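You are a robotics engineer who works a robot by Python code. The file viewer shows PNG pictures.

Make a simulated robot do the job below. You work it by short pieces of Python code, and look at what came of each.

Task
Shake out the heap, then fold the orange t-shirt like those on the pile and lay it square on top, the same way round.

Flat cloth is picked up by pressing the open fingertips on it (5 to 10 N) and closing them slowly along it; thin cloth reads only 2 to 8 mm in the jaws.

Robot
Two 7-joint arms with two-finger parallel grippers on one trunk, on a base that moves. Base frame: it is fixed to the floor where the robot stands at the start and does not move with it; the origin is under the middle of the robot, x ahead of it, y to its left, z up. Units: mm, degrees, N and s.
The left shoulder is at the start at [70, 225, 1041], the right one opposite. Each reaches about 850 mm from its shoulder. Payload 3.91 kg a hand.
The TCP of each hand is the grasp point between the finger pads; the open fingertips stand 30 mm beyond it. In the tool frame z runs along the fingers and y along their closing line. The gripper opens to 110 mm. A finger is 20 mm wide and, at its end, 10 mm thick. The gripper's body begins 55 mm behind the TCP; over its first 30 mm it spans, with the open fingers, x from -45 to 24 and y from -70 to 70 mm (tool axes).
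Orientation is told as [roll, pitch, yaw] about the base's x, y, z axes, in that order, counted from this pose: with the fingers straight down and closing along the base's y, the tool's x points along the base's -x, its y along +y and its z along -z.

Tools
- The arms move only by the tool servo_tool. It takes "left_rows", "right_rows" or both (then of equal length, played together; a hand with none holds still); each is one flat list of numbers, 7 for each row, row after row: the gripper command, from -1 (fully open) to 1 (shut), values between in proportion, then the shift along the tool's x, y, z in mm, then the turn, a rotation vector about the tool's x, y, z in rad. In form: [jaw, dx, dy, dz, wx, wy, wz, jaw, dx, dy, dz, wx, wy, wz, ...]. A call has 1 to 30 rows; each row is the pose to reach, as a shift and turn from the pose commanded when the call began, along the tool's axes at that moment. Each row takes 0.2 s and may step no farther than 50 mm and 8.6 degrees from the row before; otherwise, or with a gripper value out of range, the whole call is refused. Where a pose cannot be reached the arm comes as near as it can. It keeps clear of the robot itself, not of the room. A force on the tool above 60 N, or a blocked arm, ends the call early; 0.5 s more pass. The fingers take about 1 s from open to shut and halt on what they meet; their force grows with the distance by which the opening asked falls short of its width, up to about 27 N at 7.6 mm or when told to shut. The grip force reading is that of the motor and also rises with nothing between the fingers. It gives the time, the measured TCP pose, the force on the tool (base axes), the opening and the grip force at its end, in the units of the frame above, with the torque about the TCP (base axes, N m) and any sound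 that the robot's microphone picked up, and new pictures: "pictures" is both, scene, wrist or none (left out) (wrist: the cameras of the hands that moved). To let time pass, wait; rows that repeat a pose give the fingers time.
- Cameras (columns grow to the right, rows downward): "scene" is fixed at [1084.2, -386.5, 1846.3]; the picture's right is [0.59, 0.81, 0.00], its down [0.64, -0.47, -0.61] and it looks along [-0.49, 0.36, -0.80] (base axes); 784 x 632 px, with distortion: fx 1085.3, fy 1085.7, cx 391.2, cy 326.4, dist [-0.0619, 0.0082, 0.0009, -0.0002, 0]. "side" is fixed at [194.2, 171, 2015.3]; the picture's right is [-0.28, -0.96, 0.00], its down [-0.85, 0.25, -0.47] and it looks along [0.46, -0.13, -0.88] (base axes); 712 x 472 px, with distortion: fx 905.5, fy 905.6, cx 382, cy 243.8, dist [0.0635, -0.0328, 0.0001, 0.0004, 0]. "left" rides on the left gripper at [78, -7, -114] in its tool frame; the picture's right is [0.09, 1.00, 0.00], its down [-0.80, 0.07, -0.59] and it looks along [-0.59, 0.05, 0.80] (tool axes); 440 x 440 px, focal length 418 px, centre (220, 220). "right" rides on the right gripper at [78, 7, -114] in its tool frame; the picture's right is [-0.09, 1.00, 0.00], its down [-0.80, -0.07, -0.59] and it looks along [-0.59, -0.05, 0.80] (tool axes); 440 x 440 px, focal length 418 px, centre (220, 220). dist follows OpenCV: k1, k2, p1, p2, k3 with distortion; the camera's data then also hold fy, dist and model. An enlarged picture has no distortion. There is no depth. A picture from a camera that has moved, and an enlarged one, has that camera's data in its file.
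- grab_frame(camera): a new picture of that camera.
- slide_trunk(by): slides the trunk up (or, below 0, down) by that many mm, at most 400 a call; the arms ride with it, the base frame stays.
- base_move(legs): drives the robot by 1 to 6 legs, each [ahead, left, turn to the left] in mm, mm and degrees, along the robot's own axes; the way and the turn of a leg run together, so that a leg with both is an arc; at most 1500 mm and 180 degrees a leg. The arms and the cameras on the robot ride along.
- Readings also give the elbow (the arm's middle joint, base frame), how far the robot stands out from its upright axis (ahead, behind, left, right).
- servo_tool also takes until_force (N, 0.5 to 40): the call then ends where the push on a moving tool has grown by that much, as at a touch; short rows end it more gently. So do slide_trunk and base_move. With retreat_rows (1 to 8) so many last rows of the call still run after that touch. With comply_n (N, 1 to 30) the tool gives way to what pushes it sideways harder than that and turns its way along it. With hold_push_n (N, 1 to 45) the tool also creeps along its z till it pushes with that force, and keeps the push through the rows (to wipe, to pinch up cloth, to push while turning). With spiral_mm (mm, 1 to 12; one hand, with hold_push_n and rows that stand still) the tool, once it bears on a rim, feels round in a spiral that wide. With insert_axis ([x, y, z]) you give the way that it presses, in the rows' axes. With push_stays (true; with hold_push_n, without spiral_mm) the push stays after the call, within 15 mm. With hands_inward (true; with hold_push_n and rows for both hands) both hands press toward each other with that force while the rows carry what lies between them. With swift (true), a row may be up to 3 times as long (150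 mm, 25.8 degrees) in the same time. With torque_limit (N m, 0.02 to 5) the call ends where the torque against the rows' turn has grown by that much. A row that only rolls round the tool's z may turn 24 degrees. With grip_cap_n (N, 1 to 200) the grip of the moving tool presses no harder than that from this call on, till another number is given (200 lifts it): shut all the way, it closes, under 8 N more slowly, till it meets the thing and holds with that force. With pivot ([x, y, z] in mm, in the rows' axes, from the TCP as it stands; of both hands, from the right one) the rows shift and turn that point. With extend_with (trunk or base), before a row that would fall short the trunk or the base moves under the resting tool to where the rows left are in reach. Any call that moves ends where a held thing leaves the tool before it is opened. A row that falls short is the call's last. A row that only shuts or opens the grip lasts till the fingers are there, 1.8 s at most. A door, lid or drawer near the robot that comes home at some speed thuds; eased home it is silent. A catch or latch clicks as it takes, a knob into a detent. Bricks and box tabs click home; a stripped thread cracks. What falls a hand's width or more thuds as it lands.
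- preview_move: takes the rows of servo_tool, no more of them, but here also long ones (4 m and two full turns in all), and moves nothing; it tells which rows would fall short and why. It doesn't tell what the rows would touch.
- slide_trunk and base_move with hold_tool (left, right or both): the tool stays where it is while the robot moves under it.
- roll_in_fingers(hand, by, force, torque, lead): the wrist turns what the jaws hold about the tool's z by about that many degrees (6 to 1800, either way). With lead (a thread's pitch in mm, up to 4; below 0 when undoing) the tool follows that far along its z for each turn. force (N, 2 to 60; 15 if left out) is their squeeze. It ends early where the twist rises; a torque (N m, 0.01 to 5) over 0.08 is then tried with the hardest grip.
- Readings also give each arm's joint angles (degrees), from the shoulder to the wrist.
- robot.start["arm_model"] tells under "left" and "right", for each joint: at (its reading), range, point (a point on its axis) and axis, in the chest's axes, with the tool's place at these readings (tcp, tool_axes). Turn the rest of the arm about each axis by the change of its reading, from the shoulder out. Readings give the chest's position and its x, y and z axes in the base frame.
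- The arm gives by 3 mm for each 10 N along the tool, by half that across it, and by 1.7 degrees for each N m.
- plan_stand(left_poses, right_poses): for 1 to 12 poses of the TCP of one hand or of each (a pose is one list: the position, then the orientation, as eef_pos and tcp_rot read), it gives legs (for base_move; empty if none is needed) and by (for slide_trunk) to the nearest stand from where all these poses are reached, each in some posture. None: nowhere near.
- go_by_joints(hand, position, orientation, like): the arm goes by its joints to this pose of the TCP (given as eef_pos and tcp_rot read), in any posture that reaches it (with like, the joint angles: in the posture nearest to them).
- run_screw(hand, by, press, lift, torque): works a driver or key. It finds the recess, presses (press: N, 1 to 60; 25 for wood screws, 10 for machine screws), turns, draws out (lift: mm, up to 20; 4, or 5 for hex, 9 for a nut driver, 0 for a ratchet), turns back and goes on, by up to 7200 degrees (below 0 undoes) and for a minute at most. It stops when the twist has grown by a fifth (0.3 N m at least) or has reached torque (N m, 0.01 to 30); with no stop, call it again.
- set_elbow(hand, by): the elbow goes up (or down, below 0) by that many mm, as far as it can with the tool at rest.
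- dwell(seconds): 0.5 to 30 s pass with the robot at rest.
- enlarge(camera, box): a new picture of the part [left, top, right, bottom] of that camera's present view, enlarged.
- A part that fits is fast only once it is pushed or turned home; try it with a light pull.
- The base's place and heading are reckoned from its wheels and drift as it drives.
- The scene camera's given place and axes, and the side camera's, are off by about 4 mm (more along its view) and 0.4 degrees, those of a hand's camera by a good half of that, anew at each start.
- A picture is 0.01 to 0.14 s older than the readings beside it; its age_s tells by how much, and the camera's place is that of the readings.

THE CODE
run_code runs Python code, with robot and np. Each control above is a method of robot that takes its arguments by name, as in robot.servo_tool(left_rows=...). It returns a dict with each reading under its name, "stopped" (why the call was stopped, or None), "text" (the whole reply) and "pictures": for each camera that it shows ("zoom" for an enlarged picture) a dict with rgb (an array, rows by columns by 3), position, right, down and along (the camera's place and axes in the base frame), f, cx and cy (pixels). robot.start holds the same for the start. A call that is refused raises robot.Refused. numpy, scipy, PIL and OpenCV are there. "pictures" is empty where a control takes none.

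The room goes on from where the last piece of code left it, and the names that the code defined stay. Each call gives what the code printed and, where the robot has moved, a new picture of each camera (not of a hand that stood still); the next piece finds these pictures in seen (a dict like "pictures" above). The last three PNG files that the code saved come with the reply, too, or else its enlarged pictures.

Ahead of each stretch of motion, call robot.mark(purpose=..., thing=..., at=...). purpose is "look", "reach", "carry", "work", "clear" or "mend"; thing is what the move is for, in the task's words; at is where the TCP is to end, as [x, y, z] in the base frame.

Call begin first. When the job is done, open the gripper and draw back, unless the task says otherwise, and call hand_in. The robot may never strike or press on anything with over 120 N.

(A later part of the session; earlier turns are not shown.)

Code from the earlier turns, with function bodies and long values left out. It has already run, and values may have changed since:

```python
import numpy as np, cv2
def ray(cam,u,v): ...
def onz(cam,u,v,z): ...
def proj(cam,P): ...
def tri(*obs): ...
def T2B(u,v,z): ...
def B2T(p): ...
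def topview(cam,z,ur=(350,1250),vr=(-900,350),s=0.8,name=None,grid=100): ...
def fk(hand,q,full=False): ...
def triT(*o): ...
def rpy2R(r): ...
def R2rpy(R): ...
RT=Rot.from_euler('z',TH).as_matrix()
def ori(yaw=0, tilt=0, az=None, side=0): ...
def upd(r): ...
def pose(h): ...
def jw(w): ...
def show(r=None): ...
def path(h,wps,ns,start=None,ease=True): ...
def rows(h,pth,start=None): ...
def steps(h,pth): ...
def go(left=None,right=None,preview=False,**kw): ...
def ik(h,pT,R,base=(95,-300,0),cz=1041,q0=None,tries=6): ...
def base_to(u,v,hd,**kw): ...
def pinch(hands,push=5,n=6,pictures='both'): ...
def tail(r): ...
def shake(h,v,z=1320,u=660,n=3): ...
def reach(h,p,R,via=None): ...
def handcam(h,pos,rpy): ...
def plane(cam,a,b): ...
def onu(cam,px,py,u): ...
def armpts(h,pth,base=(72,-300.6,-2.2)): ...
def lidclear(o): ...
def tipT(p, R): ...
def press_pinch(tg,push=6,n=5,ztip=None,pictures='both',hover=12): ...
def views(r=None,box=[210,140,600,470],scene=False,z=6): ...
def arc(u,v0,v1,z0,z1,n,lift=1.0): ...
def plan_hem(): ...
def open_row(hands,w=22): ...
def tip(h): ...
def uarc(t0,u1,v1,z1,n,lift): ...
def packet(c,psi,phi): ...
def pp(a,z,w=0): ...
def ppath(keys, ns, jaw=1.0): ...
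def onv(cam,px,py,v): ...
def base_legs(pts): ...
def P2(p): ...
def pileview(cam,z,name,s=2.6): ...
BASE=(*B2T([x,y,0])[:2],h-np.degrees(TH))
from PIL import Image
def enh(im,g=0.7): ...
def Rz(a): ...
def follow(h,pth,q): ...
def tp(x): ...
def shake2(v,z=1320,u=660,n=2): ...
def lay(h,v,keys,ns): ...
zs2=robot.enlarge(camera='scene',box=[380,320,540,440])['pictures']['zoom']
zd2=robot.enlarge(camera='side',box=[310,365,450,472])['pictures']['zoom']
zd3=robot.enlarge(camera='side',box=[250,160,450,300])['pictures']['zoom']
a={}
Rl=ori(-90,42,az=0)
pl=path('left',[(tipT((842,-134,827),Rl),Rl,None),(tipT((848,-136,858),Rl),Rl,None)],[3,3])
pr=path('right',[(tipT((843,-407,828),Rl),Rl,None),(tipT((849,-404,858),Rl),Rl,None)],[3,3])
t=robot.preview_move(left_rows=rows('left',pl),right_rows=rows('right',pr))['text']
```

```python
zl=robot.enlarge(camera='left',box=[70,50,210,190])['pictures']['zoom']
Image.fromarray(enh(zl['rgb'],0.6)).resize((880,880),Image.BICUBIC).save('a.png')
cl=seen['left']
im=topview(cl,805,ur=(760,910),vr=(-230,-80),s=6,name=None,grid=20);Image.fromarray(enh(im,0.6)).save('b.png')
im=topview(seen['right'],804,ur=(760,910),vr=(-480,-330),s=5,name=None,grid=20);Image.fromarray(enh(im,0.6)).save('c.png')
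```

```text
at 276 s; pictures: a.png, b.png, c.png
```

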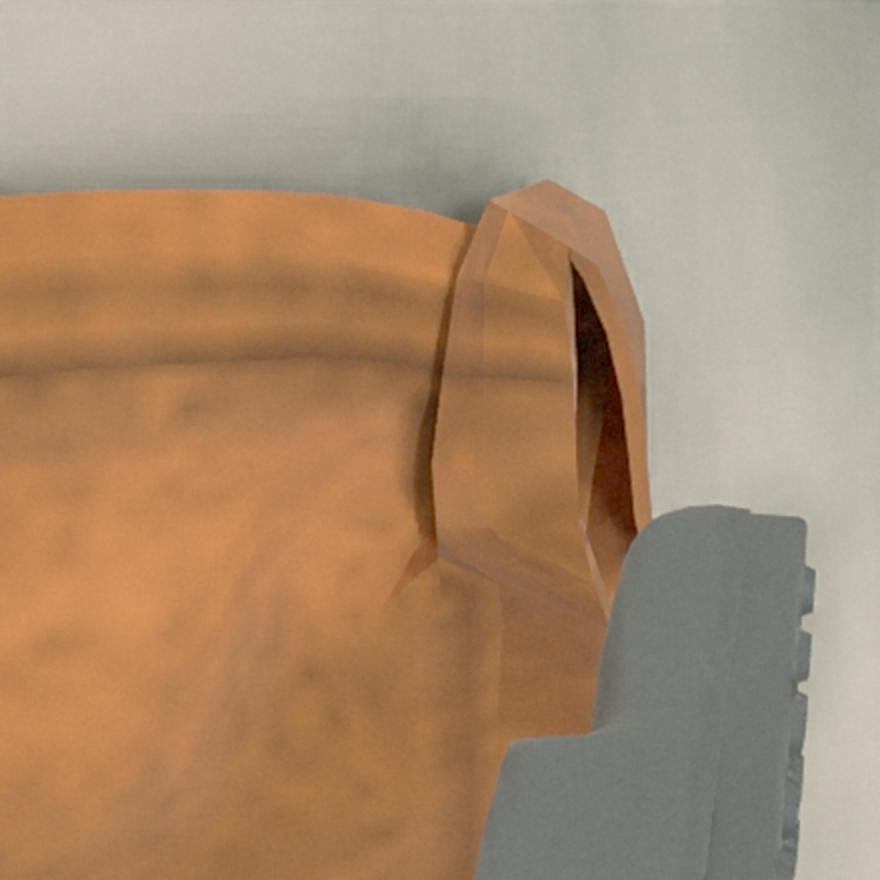

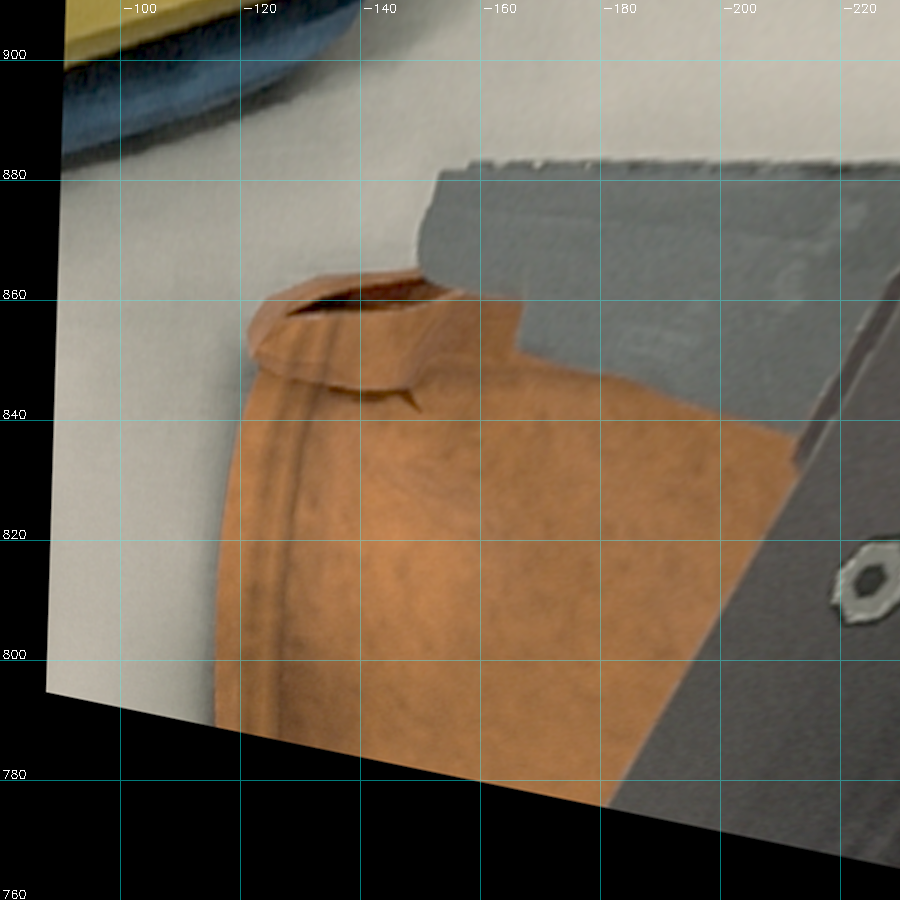

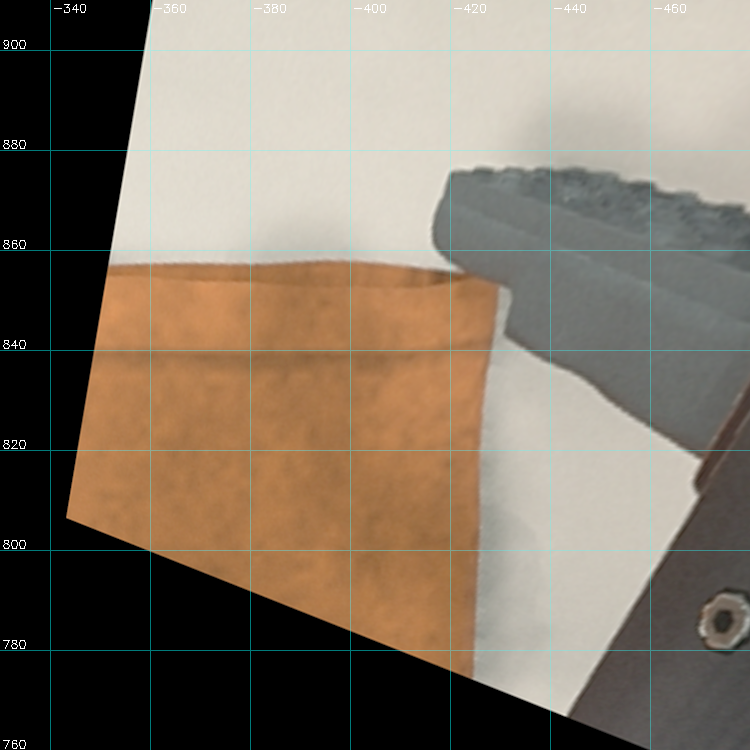

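```python
Rs=ori(0,0);Rm=ori(-45,22,az=0)
pl=path('left',[(tipT((715,-150,875),Rm),Rm,0.85),(tipT((552,-178,835),Rs),Rs,1),(tipT((546,-180,806),Rs),Rs,1)],[7,8,3])
RHL=ori(198,40,az=18)
pr=path('right',[(tipT((835,-270,872),ori(225,41,az=10)),ori(225,41,az=10),jw(36)),(tipT((832,-215,866),RHL),RHL,jw(44))],[11,7])
r=go(left=pl,right=pr,preview=True)
# whole later fold, checked by my own IK
o=armpts('right',pr,base=BASE);print(lidclear(o)[-1],o[-1][1].round(),o[-1][2].round())
o=armpts('left',pl,base=BASE);print(o[-1][1].round(),o[-1][2].round())
```

```text
[('left', (np.float64(24.8), np.float64(7.0))), ('right', (np.float64(14.6), np.float64(4.4)))]
every row is in reach
175 [ 98.  -3. -95.  42. -56.  -8. -65.] [[ 144. -422. 1041.]
 [ 142. -492. 1041.]
 [ 231. -489. 1053.]
 [ 439. -463. 1080.]
 [ 659. -282. 1094.]
 [ 697. -259. 1034.]
 [ 731. -248.  992.]
 [ 814. -221.  889.]]
[ 112.   28. -108.  102.  -79.   18.  164.] [[ 152. -112. 1041.]
 [ 154.  -42. 1041.]
 [ 228.   -2. 1072.]
 [ 413.   73. 1141.]
 [ 523. -186. 1097.]
 [ 546. -180. 1026.]
 [ 546. -180.  971.]
 [ 546. -180.  836.]]
at 276 s; pictures: scene, side
```

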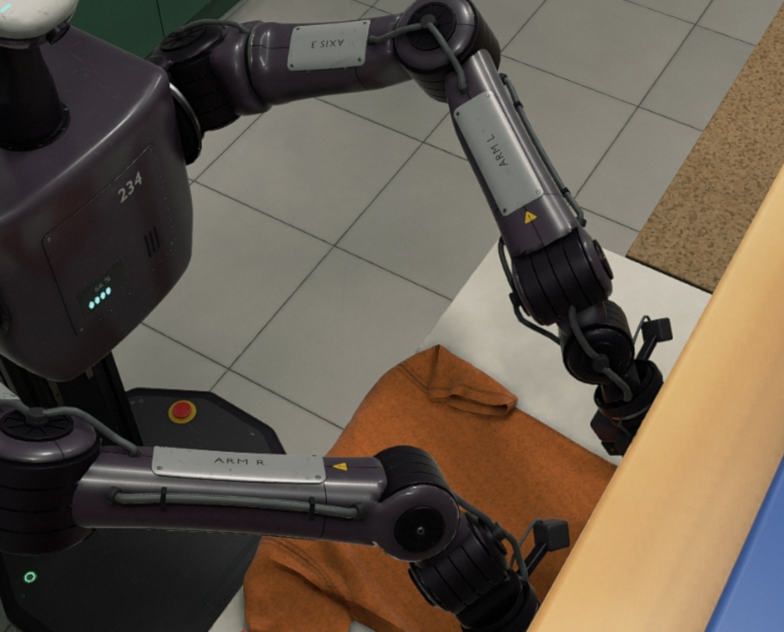

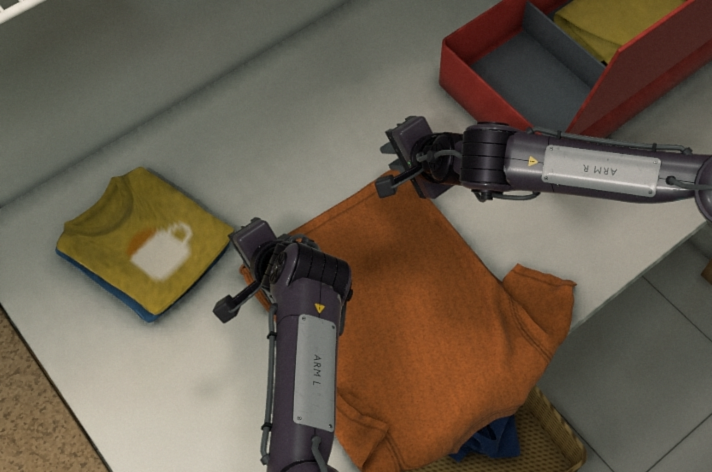

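```python
Rs=ori(-5,0)
pl=path('left',[(tipT((715,-150,875),Rm),Rm,0.85),(tipT((553,-178,832),Rs),Rs,1),(tipT((548,-176,806),Rs),Rs,1)],[7,8,3])
robot.mark(purpose='mend',thing='orange t-shirt (brush the left sleeve out flat)',at=T2B(574,-25,836).round().tolist())
r=go(left=pl,right=pr,pictures='both');tail(r)
```

```text
t 280.1 stopped None
  left T [ 548.3 -174.9  835.6] rot [0.1, -0.1, 17.2] F [0.8, 0.3, 1.1] w 0.0 g 21.6 q [119.5, 27.4, -115.5, 104.5, -72.8, 21.9, 161.0] elb [ 400.7   69.5 1168. ]
  right T [ 814.  -220.   888.5] rot [0.0, 40.2, -139.7] F [0.1, -1.2, -2.2] w 42.9 g 0.1 q [98.1, -2.6, -94.3, 44.2, -56.6, -9.9, -63.5] elb [ 439.1 -469.8 1081. ]
   >> stops so far: 1
at 280 s; pictures: scene, right, left, side
```

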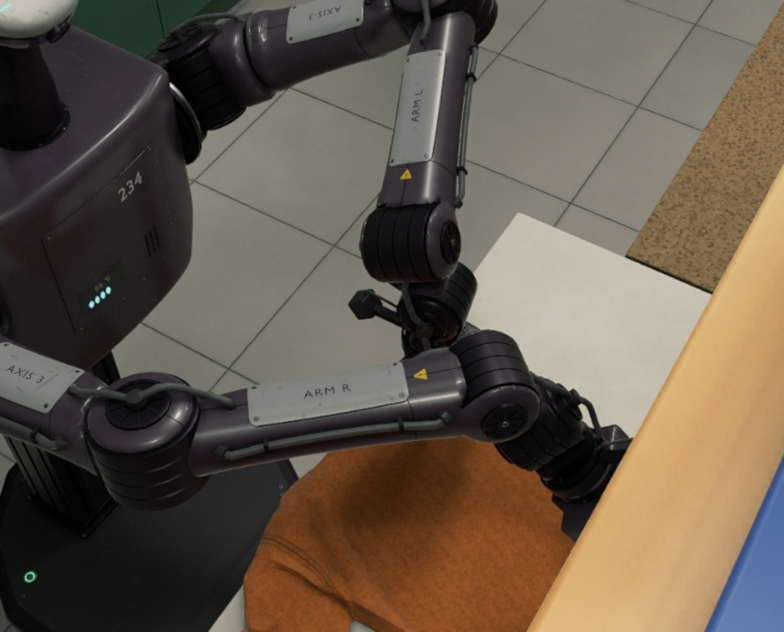

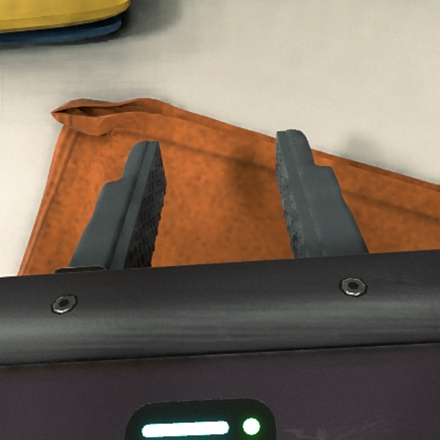

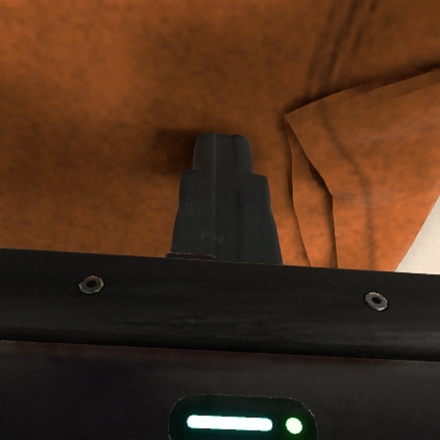

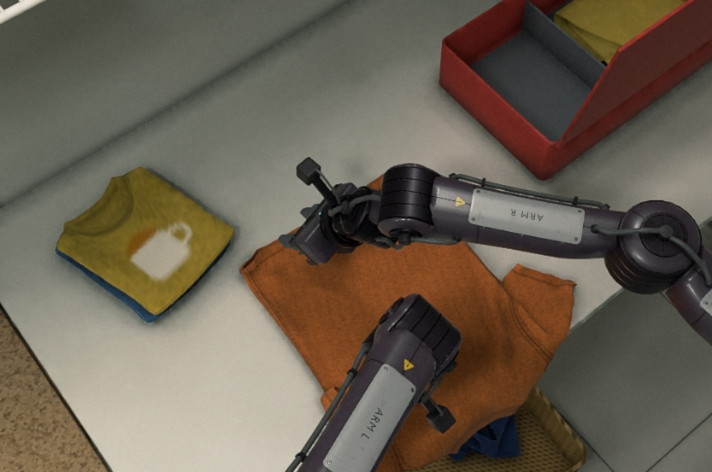

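```python
cl=seen['left']
print(triT((cl,285,115),(zs2,232,408)),triT((cl,285,115),(zd2,402,280)))
print(triT((cl,330,195),(zs2,350,383)),triT((cl,330,195),(zd2,275,231)))
print(triT((cl,296,230),(zs2,385,460)))
print(tip('left'))
```

```text
(array([ 531. , -152.9,  798.1]), [3.0, 3.0]) (array([ 522.8, -152.5,  816.8]), [2.3, 2.3])
(array([ 555.6, -138.3,  814. ]), [5.8, 5.8]) (array([ 558.5, -131.9,  813.3]), [0.8, 0.8])
(array([ 573. , -150.3,  812.1]), [7.2, 7.2])
[ 548.4 -174.9  805.6]
at 280 s; pictures: none, as the robot has not moved
```

```python
pl=path('left',[(tipT((553,-140,807),Rs),Rs,1),(tipT((562,-85,807.5),Rs),Rs,1),(tipT((568,-35,809),Rs),Rs,1),(tipT((562,-12,848),Rs),Rs,jw(12))],[3,4,4,3])
t=robot.preview_move(left_rows=rows('left',pl))['text'];print(t)
if 'every row' in t:
    r=go(left=pl,pictures='both');tail(r)
    im=topview(r['pictures']['left'],804,ur=(460,660),vr=(-200,30),s=4,name=None,grid=20);Image.fromarray(enh(im,0.7)).save('c.png')
    views(scene=True)
```

```text
every row is in reach
t 283.9 stopped None
  left T [561.7 -12.  878.4] rot [0.0, 0.3, 17.6] F [1.4, 0.3, -0.8] w 12.1 g 0.1 q [134.3, 46.6, -130.1, 104.6, -77.8, 26.4, 137.1] elb [ 324.4  157.2 1184. ]
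  right T [ 814.  -219.9  888.6] rot [0.2, 40.3, -139.6] F [1.1, 0.3, -2.2] w 42.9 g 0.1 q [98.0, -2.5, -94.4, 44.3, -56.4, -9.9, -63.6] elb [ 438.7 -470.7 1081. ]
   >> stops so far: 1
at 284 s; pictures: scene, left, side, c.png, b.png, a.png
```

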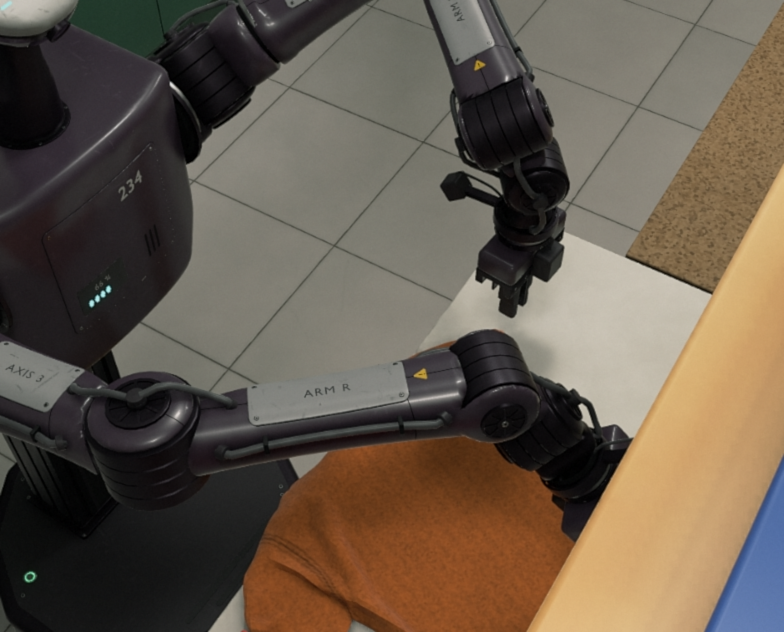

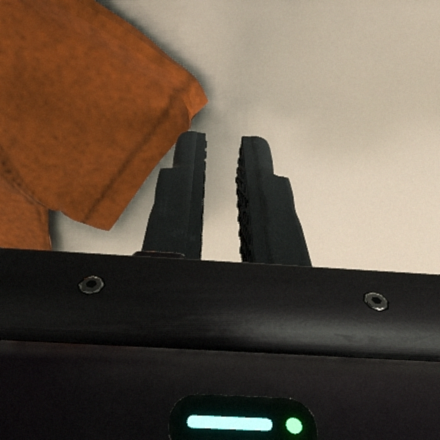

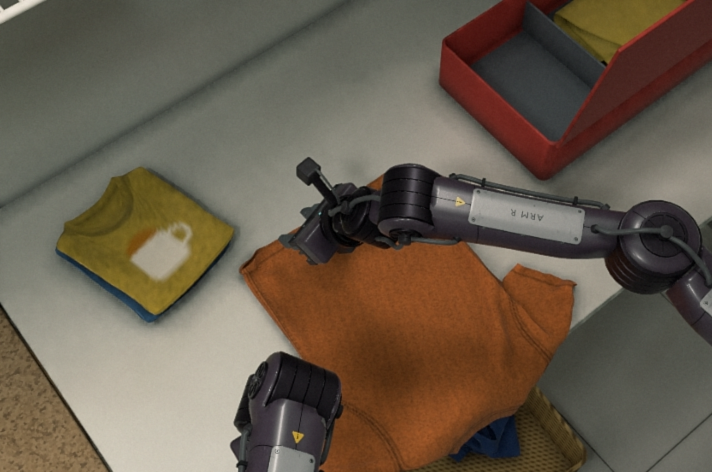

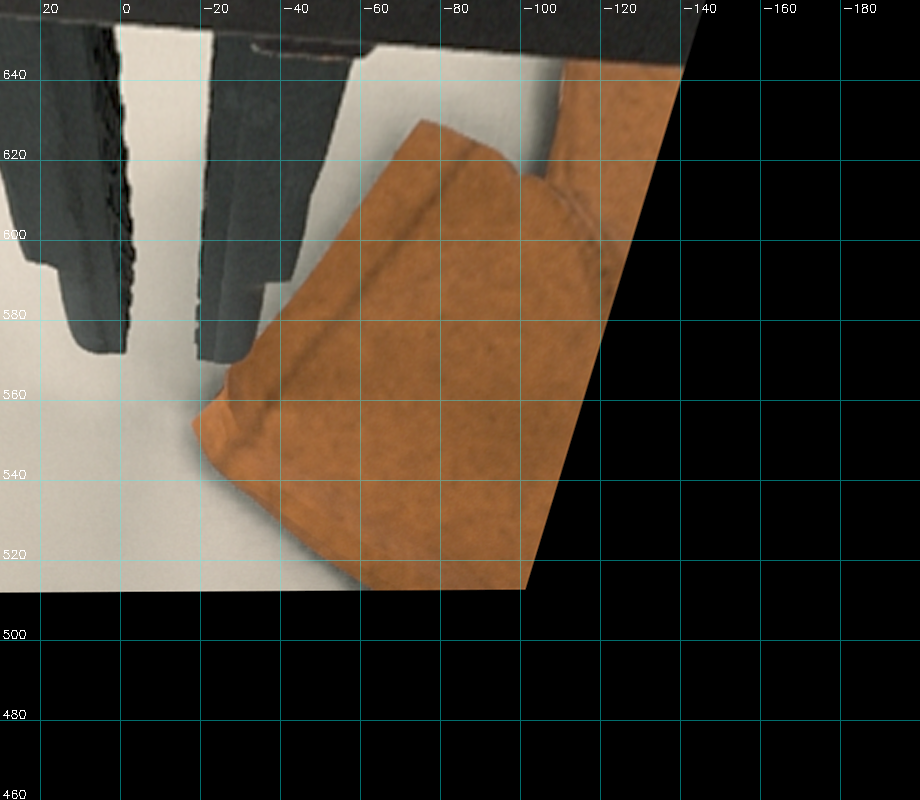

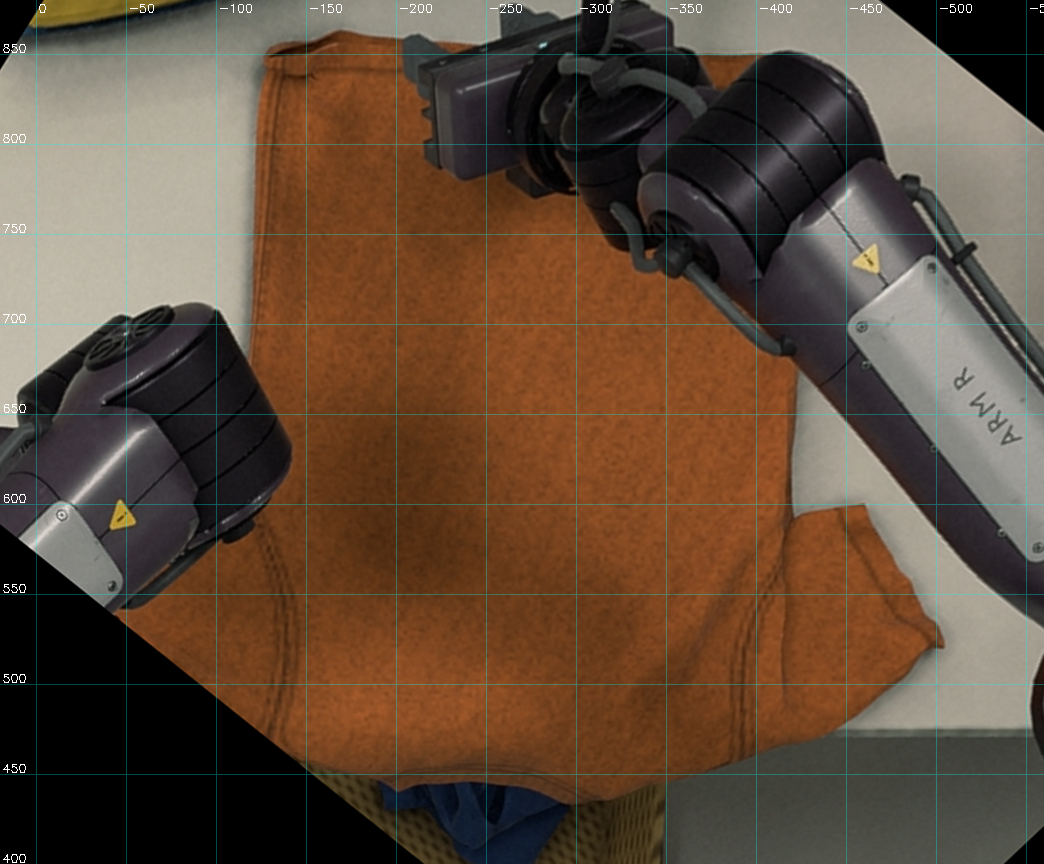

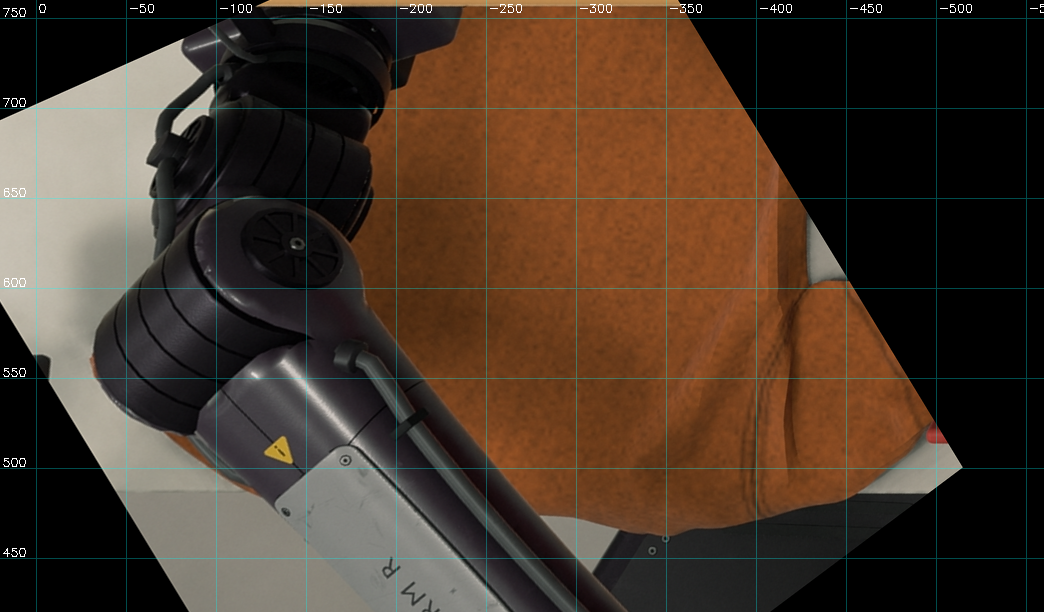

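```python
def foldpaths(tl,tr,le,re,n=18,lean=26,hs='left'):
    s=-1 if hs=='left' else 1
    A=arc((tl[0],le[0]),tl[1],le[1],tl[2],le[2],n,0.95)
    B=arc((tr[0],re[0]),tr[1],re[1],tr[2],re[2],n,0.98)
    pa=[];pb=[]
    for i in range(n):
        f=(i+1)/n
        R=ori(YS,lean*f,az=s*90);pa.append((tipT(A[i],R),R,1.0))
        pb.append((tipT(B[i],RH_),RH_,1.0))
    return pa,pb
YS=-5;RH_=RHL
tl=np.array([553,-21,802.]);tr=np.array([843,-120,808.])
pa,pb=foldpaths(tl,tr,(542,-292,816),(840,-215,820))
pl=[(tipT(tl,Rs),Rs,0)]+pa;pr=[(tipT(tr,RHL),RHL,0)]+pb
r=go(left=pl,right=pr,preview=True)
ol=armpts('left',pl,base=BASE);orr=armpts('right',pr,base=BASE)
def segd(P,Q):
    a=np.concatenate([np.linspace(P[i],P[i+1],10) for i in range(3,7)]);b=np.concatenate([np.linspace(Q[i],Q[i+1],10) for i in range(3,7)])
    return int(np.linalg.norm(a[:,None]-b[None],axis=2).min())
print([segd(a[2],b[2]) for a,b in zip(ol,orr)]);print(ol[-1][1].round(),orr[0][1].round(),[e[0] for e in ol],[e[0] for e in orr])
```

```text
[('left', (np.float64(48.1), np.float64(1.4))), ('right', (np.float64(110.7), np.float64(0.4)))]
right hand would fall short: row 1, 2, 3, 4, 5, 6, 7 (row 1: the arm would meet the robot's body; short by 20.0 mm and 0.0 degrees; another posture of the arm reaches the last pose; with extend_with the robot looks for a place from which the rows are in reach)
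[210, 213, 214, 215, 214, 210, 204, 195, 184, 175, 161, 146, 135, 130, 129, 131, 134, 139, 145]
[ 112.   31. -110.  106.  -50.   21.  168.] [  74.  -21.  -40.   23.  -27.  -49. -127.] [np.float64(0.0), np.float64(0.0), np.float64(0.0), np.float64(0.0), np.float64(0.0), np.float64(0.0), np.float64(0.0), np.float64(0.0), np.float64(0.0), np.float64(0.0), np.float64(0.0), np.float64(0.0), np.float64(0.0), np.float64(0.0), np.float64(0.0), np.float64(0.0), np.float64(0.0), np.float64(0.0), np.float64(0.0)] [np.float64(9.1), np.float64(8.9), np.float64(8.4), np.float64(7.5), np.float64(6.1), np.float64(3.9), np.float64(0.7), np.float64(0.0), np.float64(0.0), np.float64(0.0), np.float64(0.0), np.float64(0.0), np.float64(0.0), np.float64(0.0), np.float64(0.0), np.float64(0.0), np.float64(0.0), np.float64(0.0), np.float64(0.0)]
at 284 s; pictures: scene, side
```

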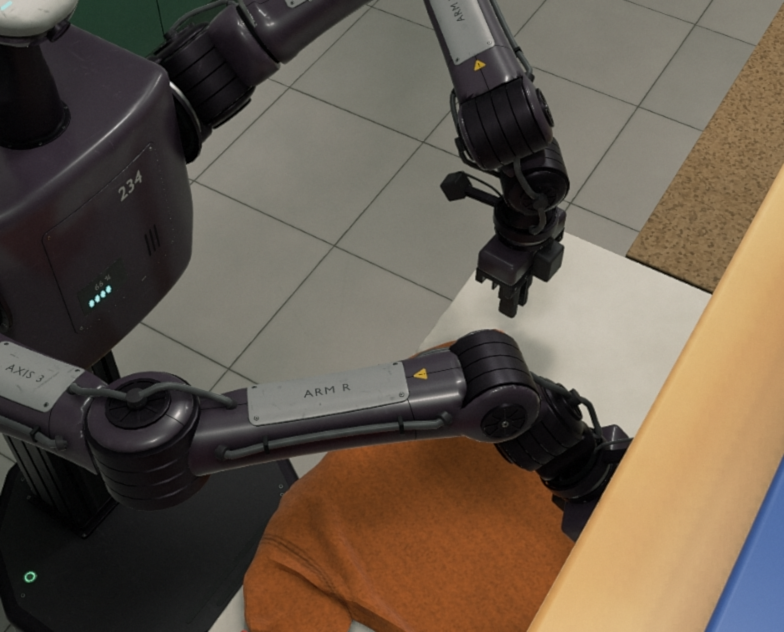

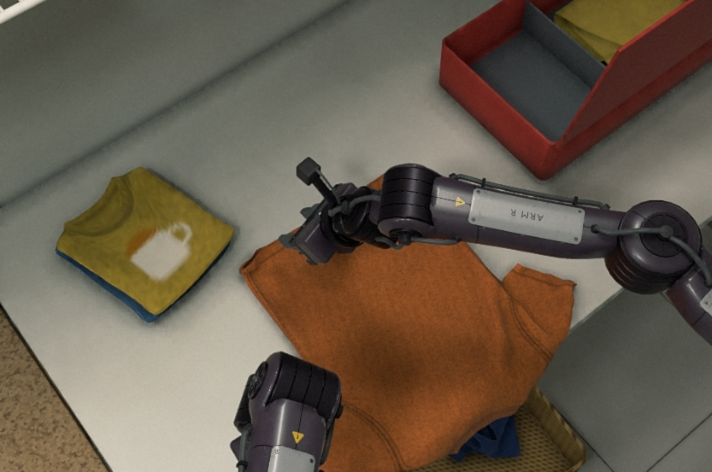

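```python
for u0,az,tilt in ((843,18,50),(843,24,48),(843,26,55),(835,20,48),(828,20,45),(828,24,42),(835,24,45),(843,20,58)):
    R=ori(180+az,tilt,az=az);RH_=R
    tr=np.array([u0,-120,802.3+10*np.sin(np.radians(tilt))])
    pa,pb=foldpaths(tl,tr,(542,-292,816),(u0-3,-215,820))
    pre=path('right',[(tipT(tr+np.array([-4,-10,30]),R),R,0),(tipT(tr-np.array([0,0,3]),R),R,0)],[4,2])
    pl=[(tipT(tl,Rs),Rs,0)]*6+pa;pr=pre+pb
    print(u0,az,tilt,robot.preview_move(left_rows=rows('left',pl),right_rows=rows('right',pr))['text'][:200])
```

```text
843 18 50 every row is in reach
843 24 48 every row is in reach
843 26 55 every row is in reach
835 20 48 every row is in reach
828 20 45 every row is in reach
828 24 42 every row is in reach
835 24 45 every row is in reach
843 20 58 every row is in reach
at 284 s; pictures: scene, side
```

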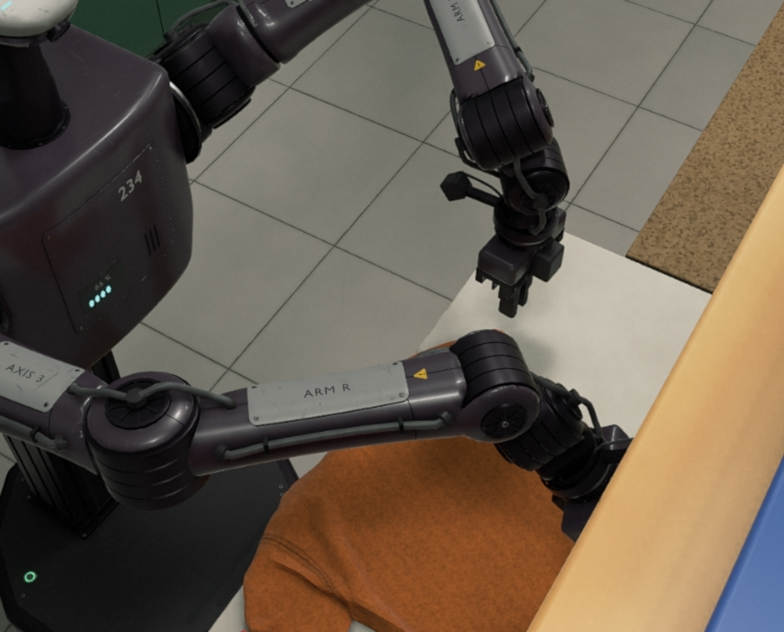

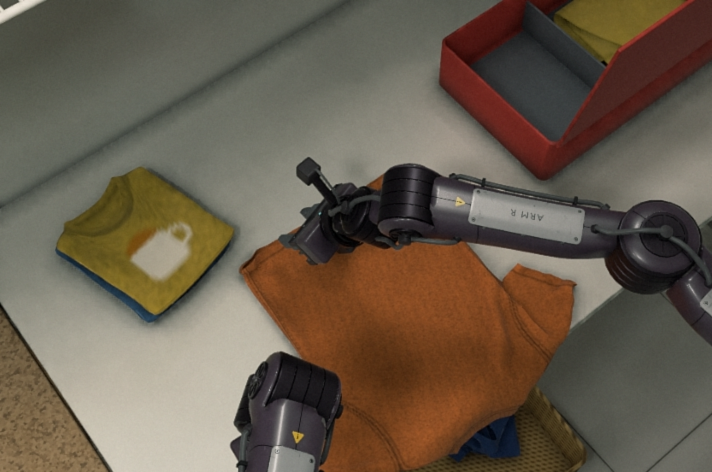

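```python
RHL=ori(201,46,az=21);RH_=RHL
pl=path('left',[(tipT((553,-21,824),Rs),Rs,jw(44))],[6])
pr=path('right',[(tipT((837,-124,830),RHL),RHL,jw(44))],[6])
t=robot.preview_move(left_rows=rows('left',pl),right_rows=rows('right',pr))['text'];print(t)
if 'every row' in t:
    robot.mark(purpose='reach',thing='orange t-shirt (left sleeve tip and left hem corner)',at=T2B(553,-21,832).round().tolist())
    r=go(left=pl,right=pr,pictures='both');tail(r)
    im=topview(r['pictures']['left'],804,ur=(490,640),vr=(-120,30),s=4,name=None,grid=20);Image.fromarray(enh(im,0.7)).save('a.png')
    im=topview(r['pictures']['right'],805,ur=(770,920),vr=(-200,-50),s=4,name=None,grid=20);Image.fromarray(enh(im,0.7)).save('b.png')
```

```text
every row is in reach
t 286.2 stopped None
  left T [553.1 -20.9 854.6] rot [0.0, -0.4, 17.3] F [1.2, 0.6, 2.2] w 44.1 g 0.0 q [131.8, 47.8, -129.5, 108.2, -75.3, 22.7, 140.4] elb [ 327.2  161.5 1173. ]
  right T [ 817.  -133.4  850.2] rot [-0.2, 45.9, -137.0] F [-0.1, -0.7, -0.3] w 42.9 g 0.1 q [92.3, -16.4, -97.9, 30.1, -45.5, -10.9, -66.6] elb [ 426.8 -399.8 1050. ]
   >> stops so far: 1
at 286 s; pictures: scene, right, left, side, a.png, b.png
```

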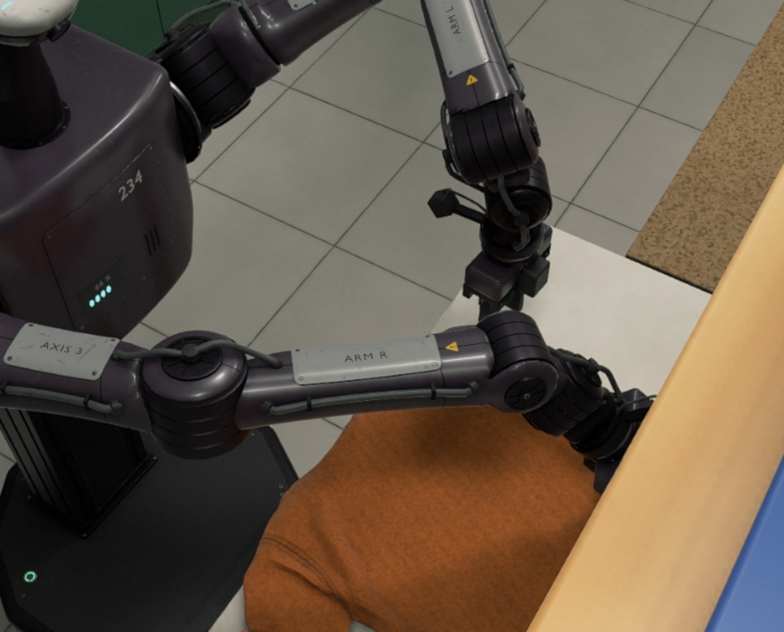

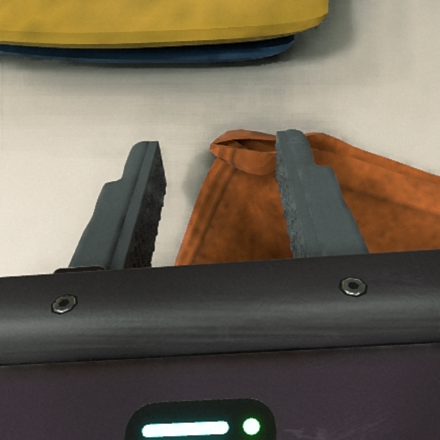

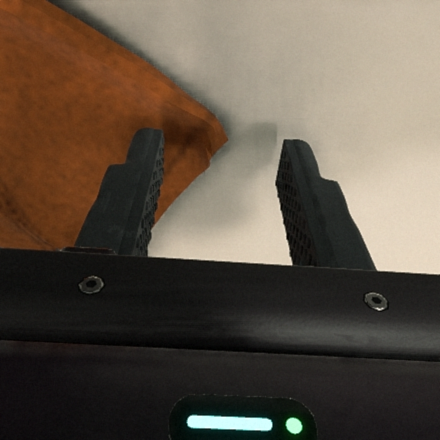

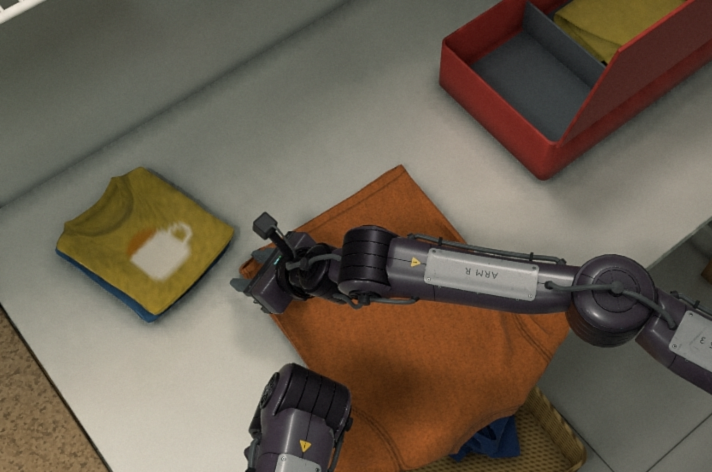

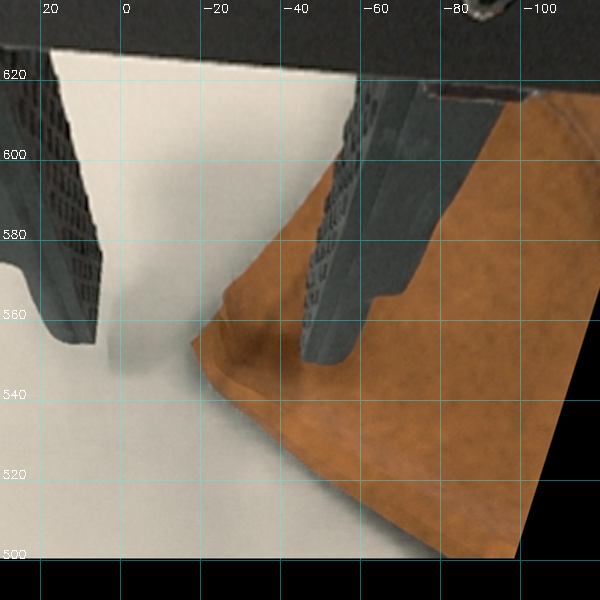

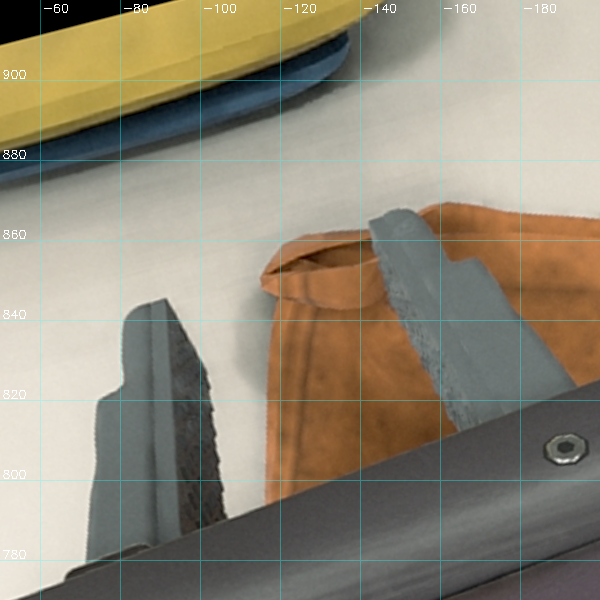

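```python
r=press_pinch({'left':((553,-21),Rs),'right':((842,-118),RHL)},ztip=802.3,push=6,hover=10)
views(scene=True)
```

```text
t 288.8 stopped None
  left T [552.4 -21.5 832.5] rot [0.1, 0.2, 17.3] F [1.7, 0.0, 2.4] w 44.1 g 0.3 q [128.9, 47.6, -130.1, 108.0, -73.4, 20.8, 140.8] elb [ 334.5  160.7 1165. ]
  right T [ 821.2 -125.1  831.5] rot [0.6, 45.9, -135.8] F [0.8, -1.3, 2.6] w 42.9 g 0.1 q [76.0, -17.1, -55.6, 28.3, -34.5, -40.0, -111.7] elb [ 421.5 -399.8  983. ]
   >> stops so far: 1
t 291.9 stopped None
  left T [552.6 -21.9 832.1] rot [-0.1, -0.1, 17.1] F [0.4, 0.3, 7.8] w 2.3 g 21.2 q [128.6, 47.8, -129.9, 107.9, -73.1, 20.6, 140.5] elb [ 333.5  161.1 1163. ]
  right T [ 823.5 -124.8  831.2] rot [0.6, 46.2, -136.0] F [-1.0, -2.5, 5.6] w 3.1 g 19.0 q [76.6, -18.2, -55.6, 25.7, -33.5, -39.0, -112.6] elb [ 419.7 -393.6  987. ]
   >> stops so far: 1
at 292 s; pictures: scene, right, left, side, b.png, a.png
```

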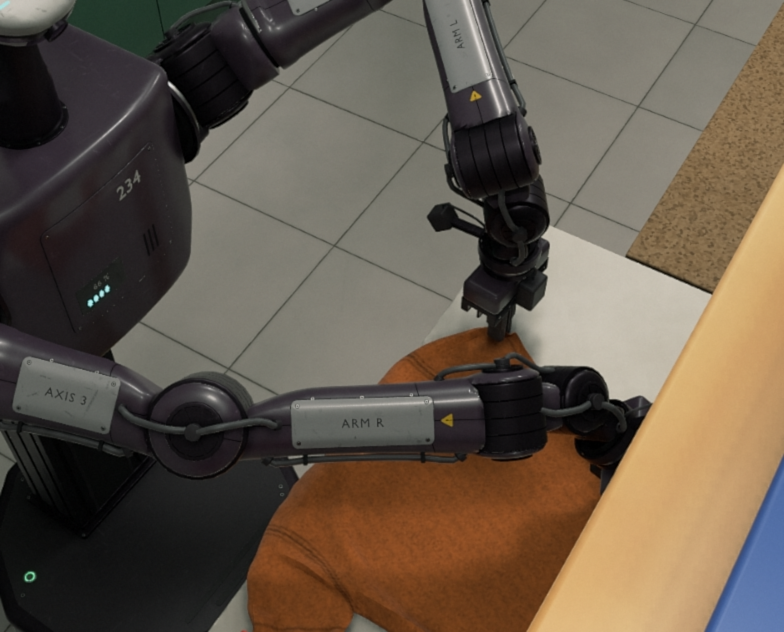

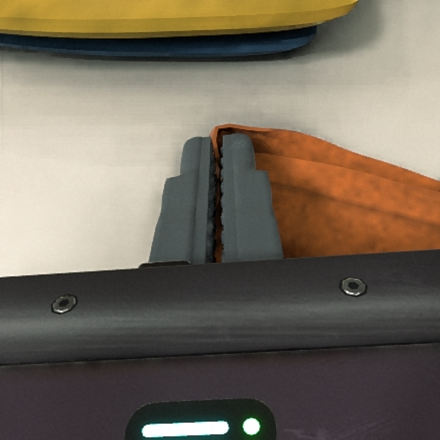

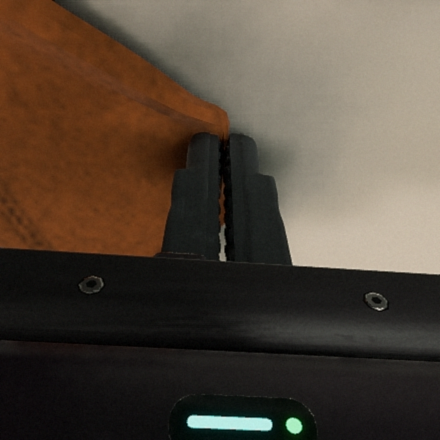

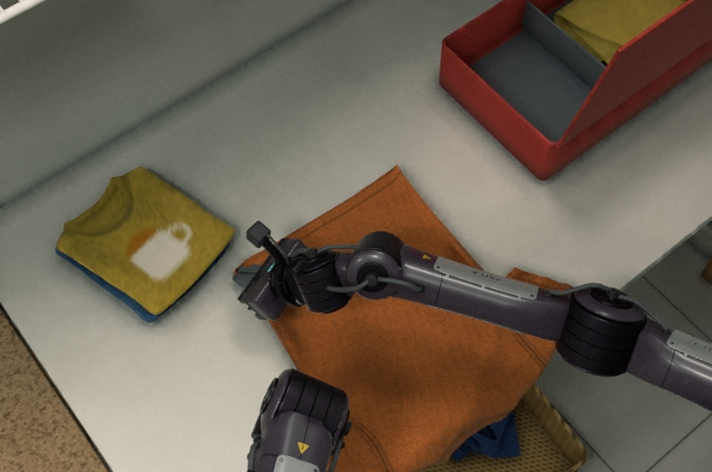

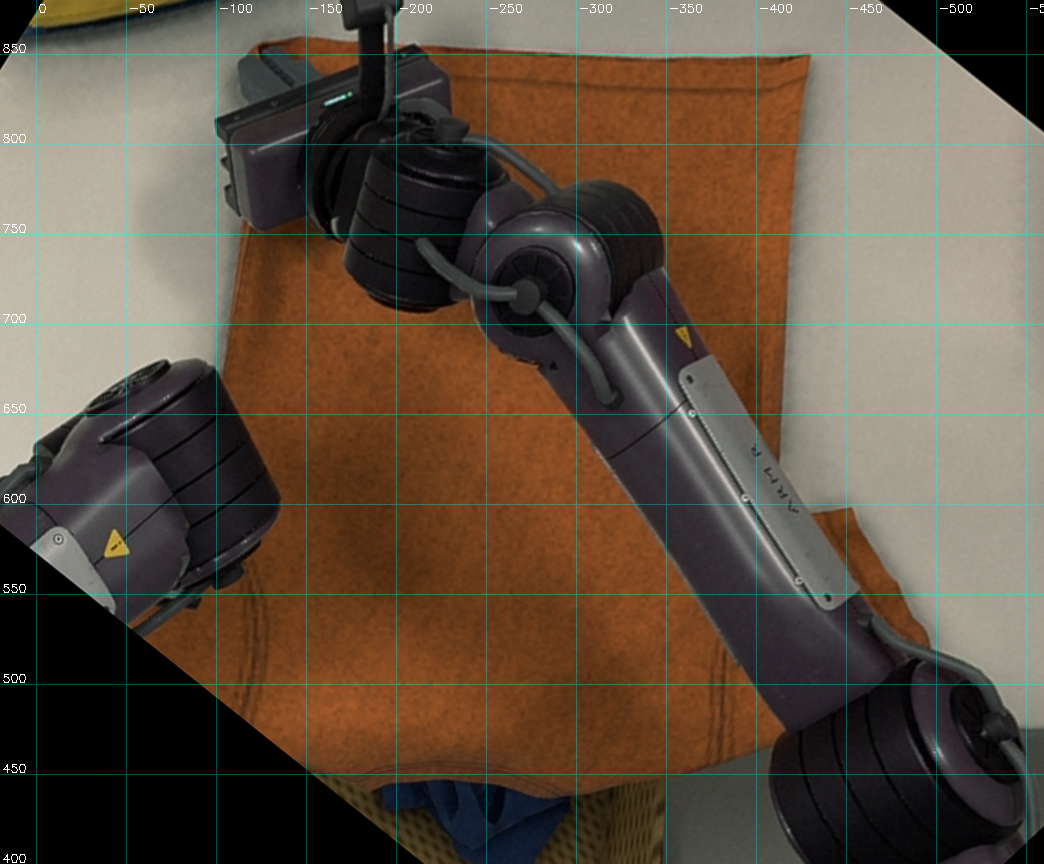

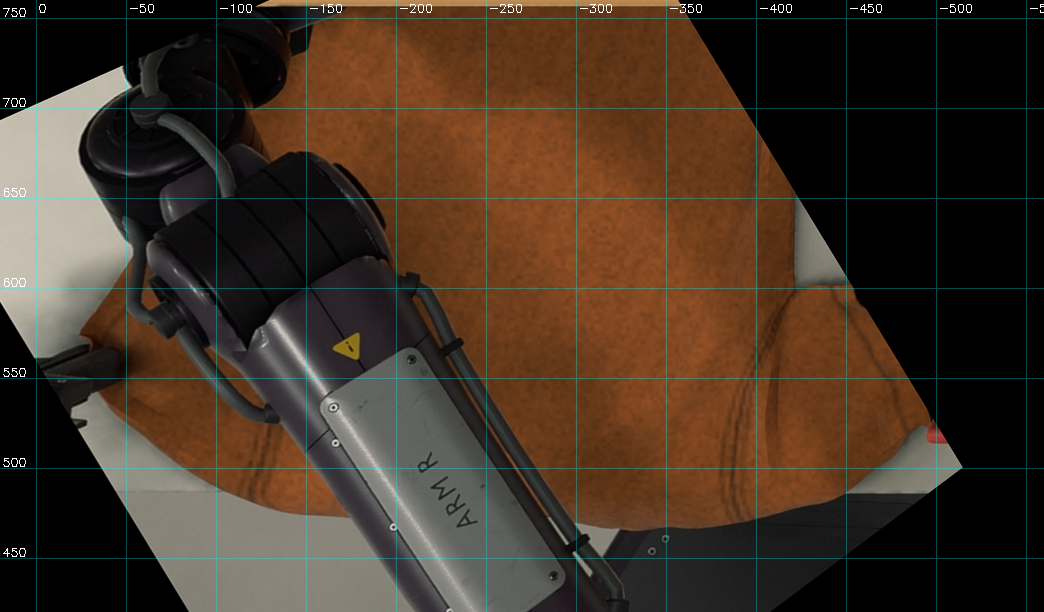

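```python
tl=tip('left');tr=tip('right');print(tl,tr)
pa,pb=foldpaths(tl,tr,(536,-305,816),(836,-240,821),n=20,lean=28)
r=go(left=pa,right=pb,preview=True)
ol=armpts('left',pa,base=BASE);orr=armpts('right',pb,base=BASE)
print([segd(a[2],b[2]) for a,b in zip(ol,orr)]);print(ol[-1][1].round(),orr[-1][1].round(),orr[-1][2].round())
```

```text
[552.7 -22.  802.1] [ 843.7 -117.1  810.4]
[('left', (np.float64(32.5), np.float64(1.4))), ('right', (np.float64(14.5), np.float64(0.5)))]
every row is in reach
[211, 213, 214, 214, 211, 207, 200, 191, 182, 173, 166, 161, 158, 157, 157, 158, 159, 161, 163, 166]
[ 108.   32. -106.  106.  -51.   19.  168.] [  68.    5.  -51.   56.  -47.  -43. -106.] [[ 144. -422. 1041.]
 [ 142. -492. 1041.]
 [ 225. -502. 1008.]
 [ 425. -512.  942.]
 [ 660. -360. 1002.]
 [ 688. -297.  974.]
 [ 725. -283.  936.]
 [ 816. -248.  842.]]
at 292 s; pictures: scene, side
```

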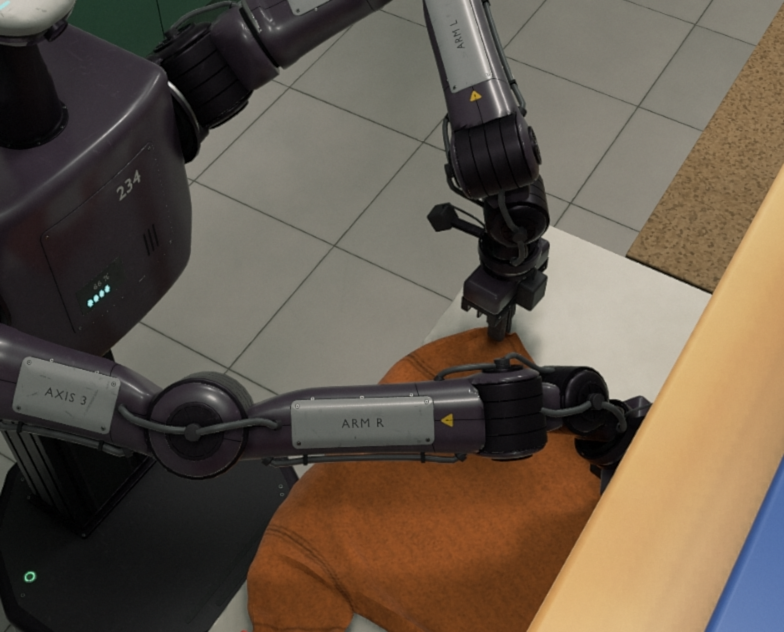

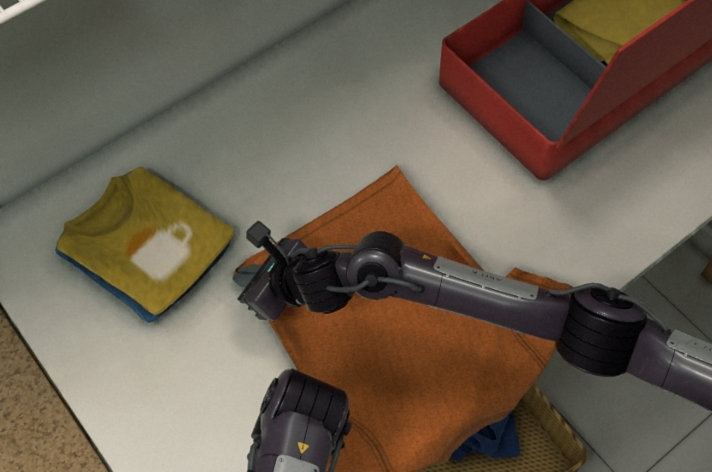

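```python
robot.mark(purpose='work',thing='orange t-shirt (fold the left side in)',at=T2B(*pa[-1][0]).round().tolist())
r=go(left=pa,right=pb,pictures='both');tail(r)
views(scene=True)
```

```text
t 296.8 stopped None
  left T [ 537.3 -290.6  840. ] rot [-27.8, -2.1, 18.3] F [1.2, -0.2, 1.6] w 2.3 g 20.3 q [111.9, 31.8, -110.2, 108.1, -47.6, 19.5, 170.4] elb [ 406.5   88.8 1133. ]
  right T [ 815.7 -247.7  839. ] rot [-0.6, 45.7, -136.9] F [0.3, -0.8, 1.0] w 2.7 g 18.1 q [68.7, 5.6, -52.2, 56.7, -47.8, -42.8, -103.6] elb [ 426.1 -517.4  942.9]
   >> stops so far: 1
at 297 s; pictures: scene, right, left, side, b.png, a.png
```

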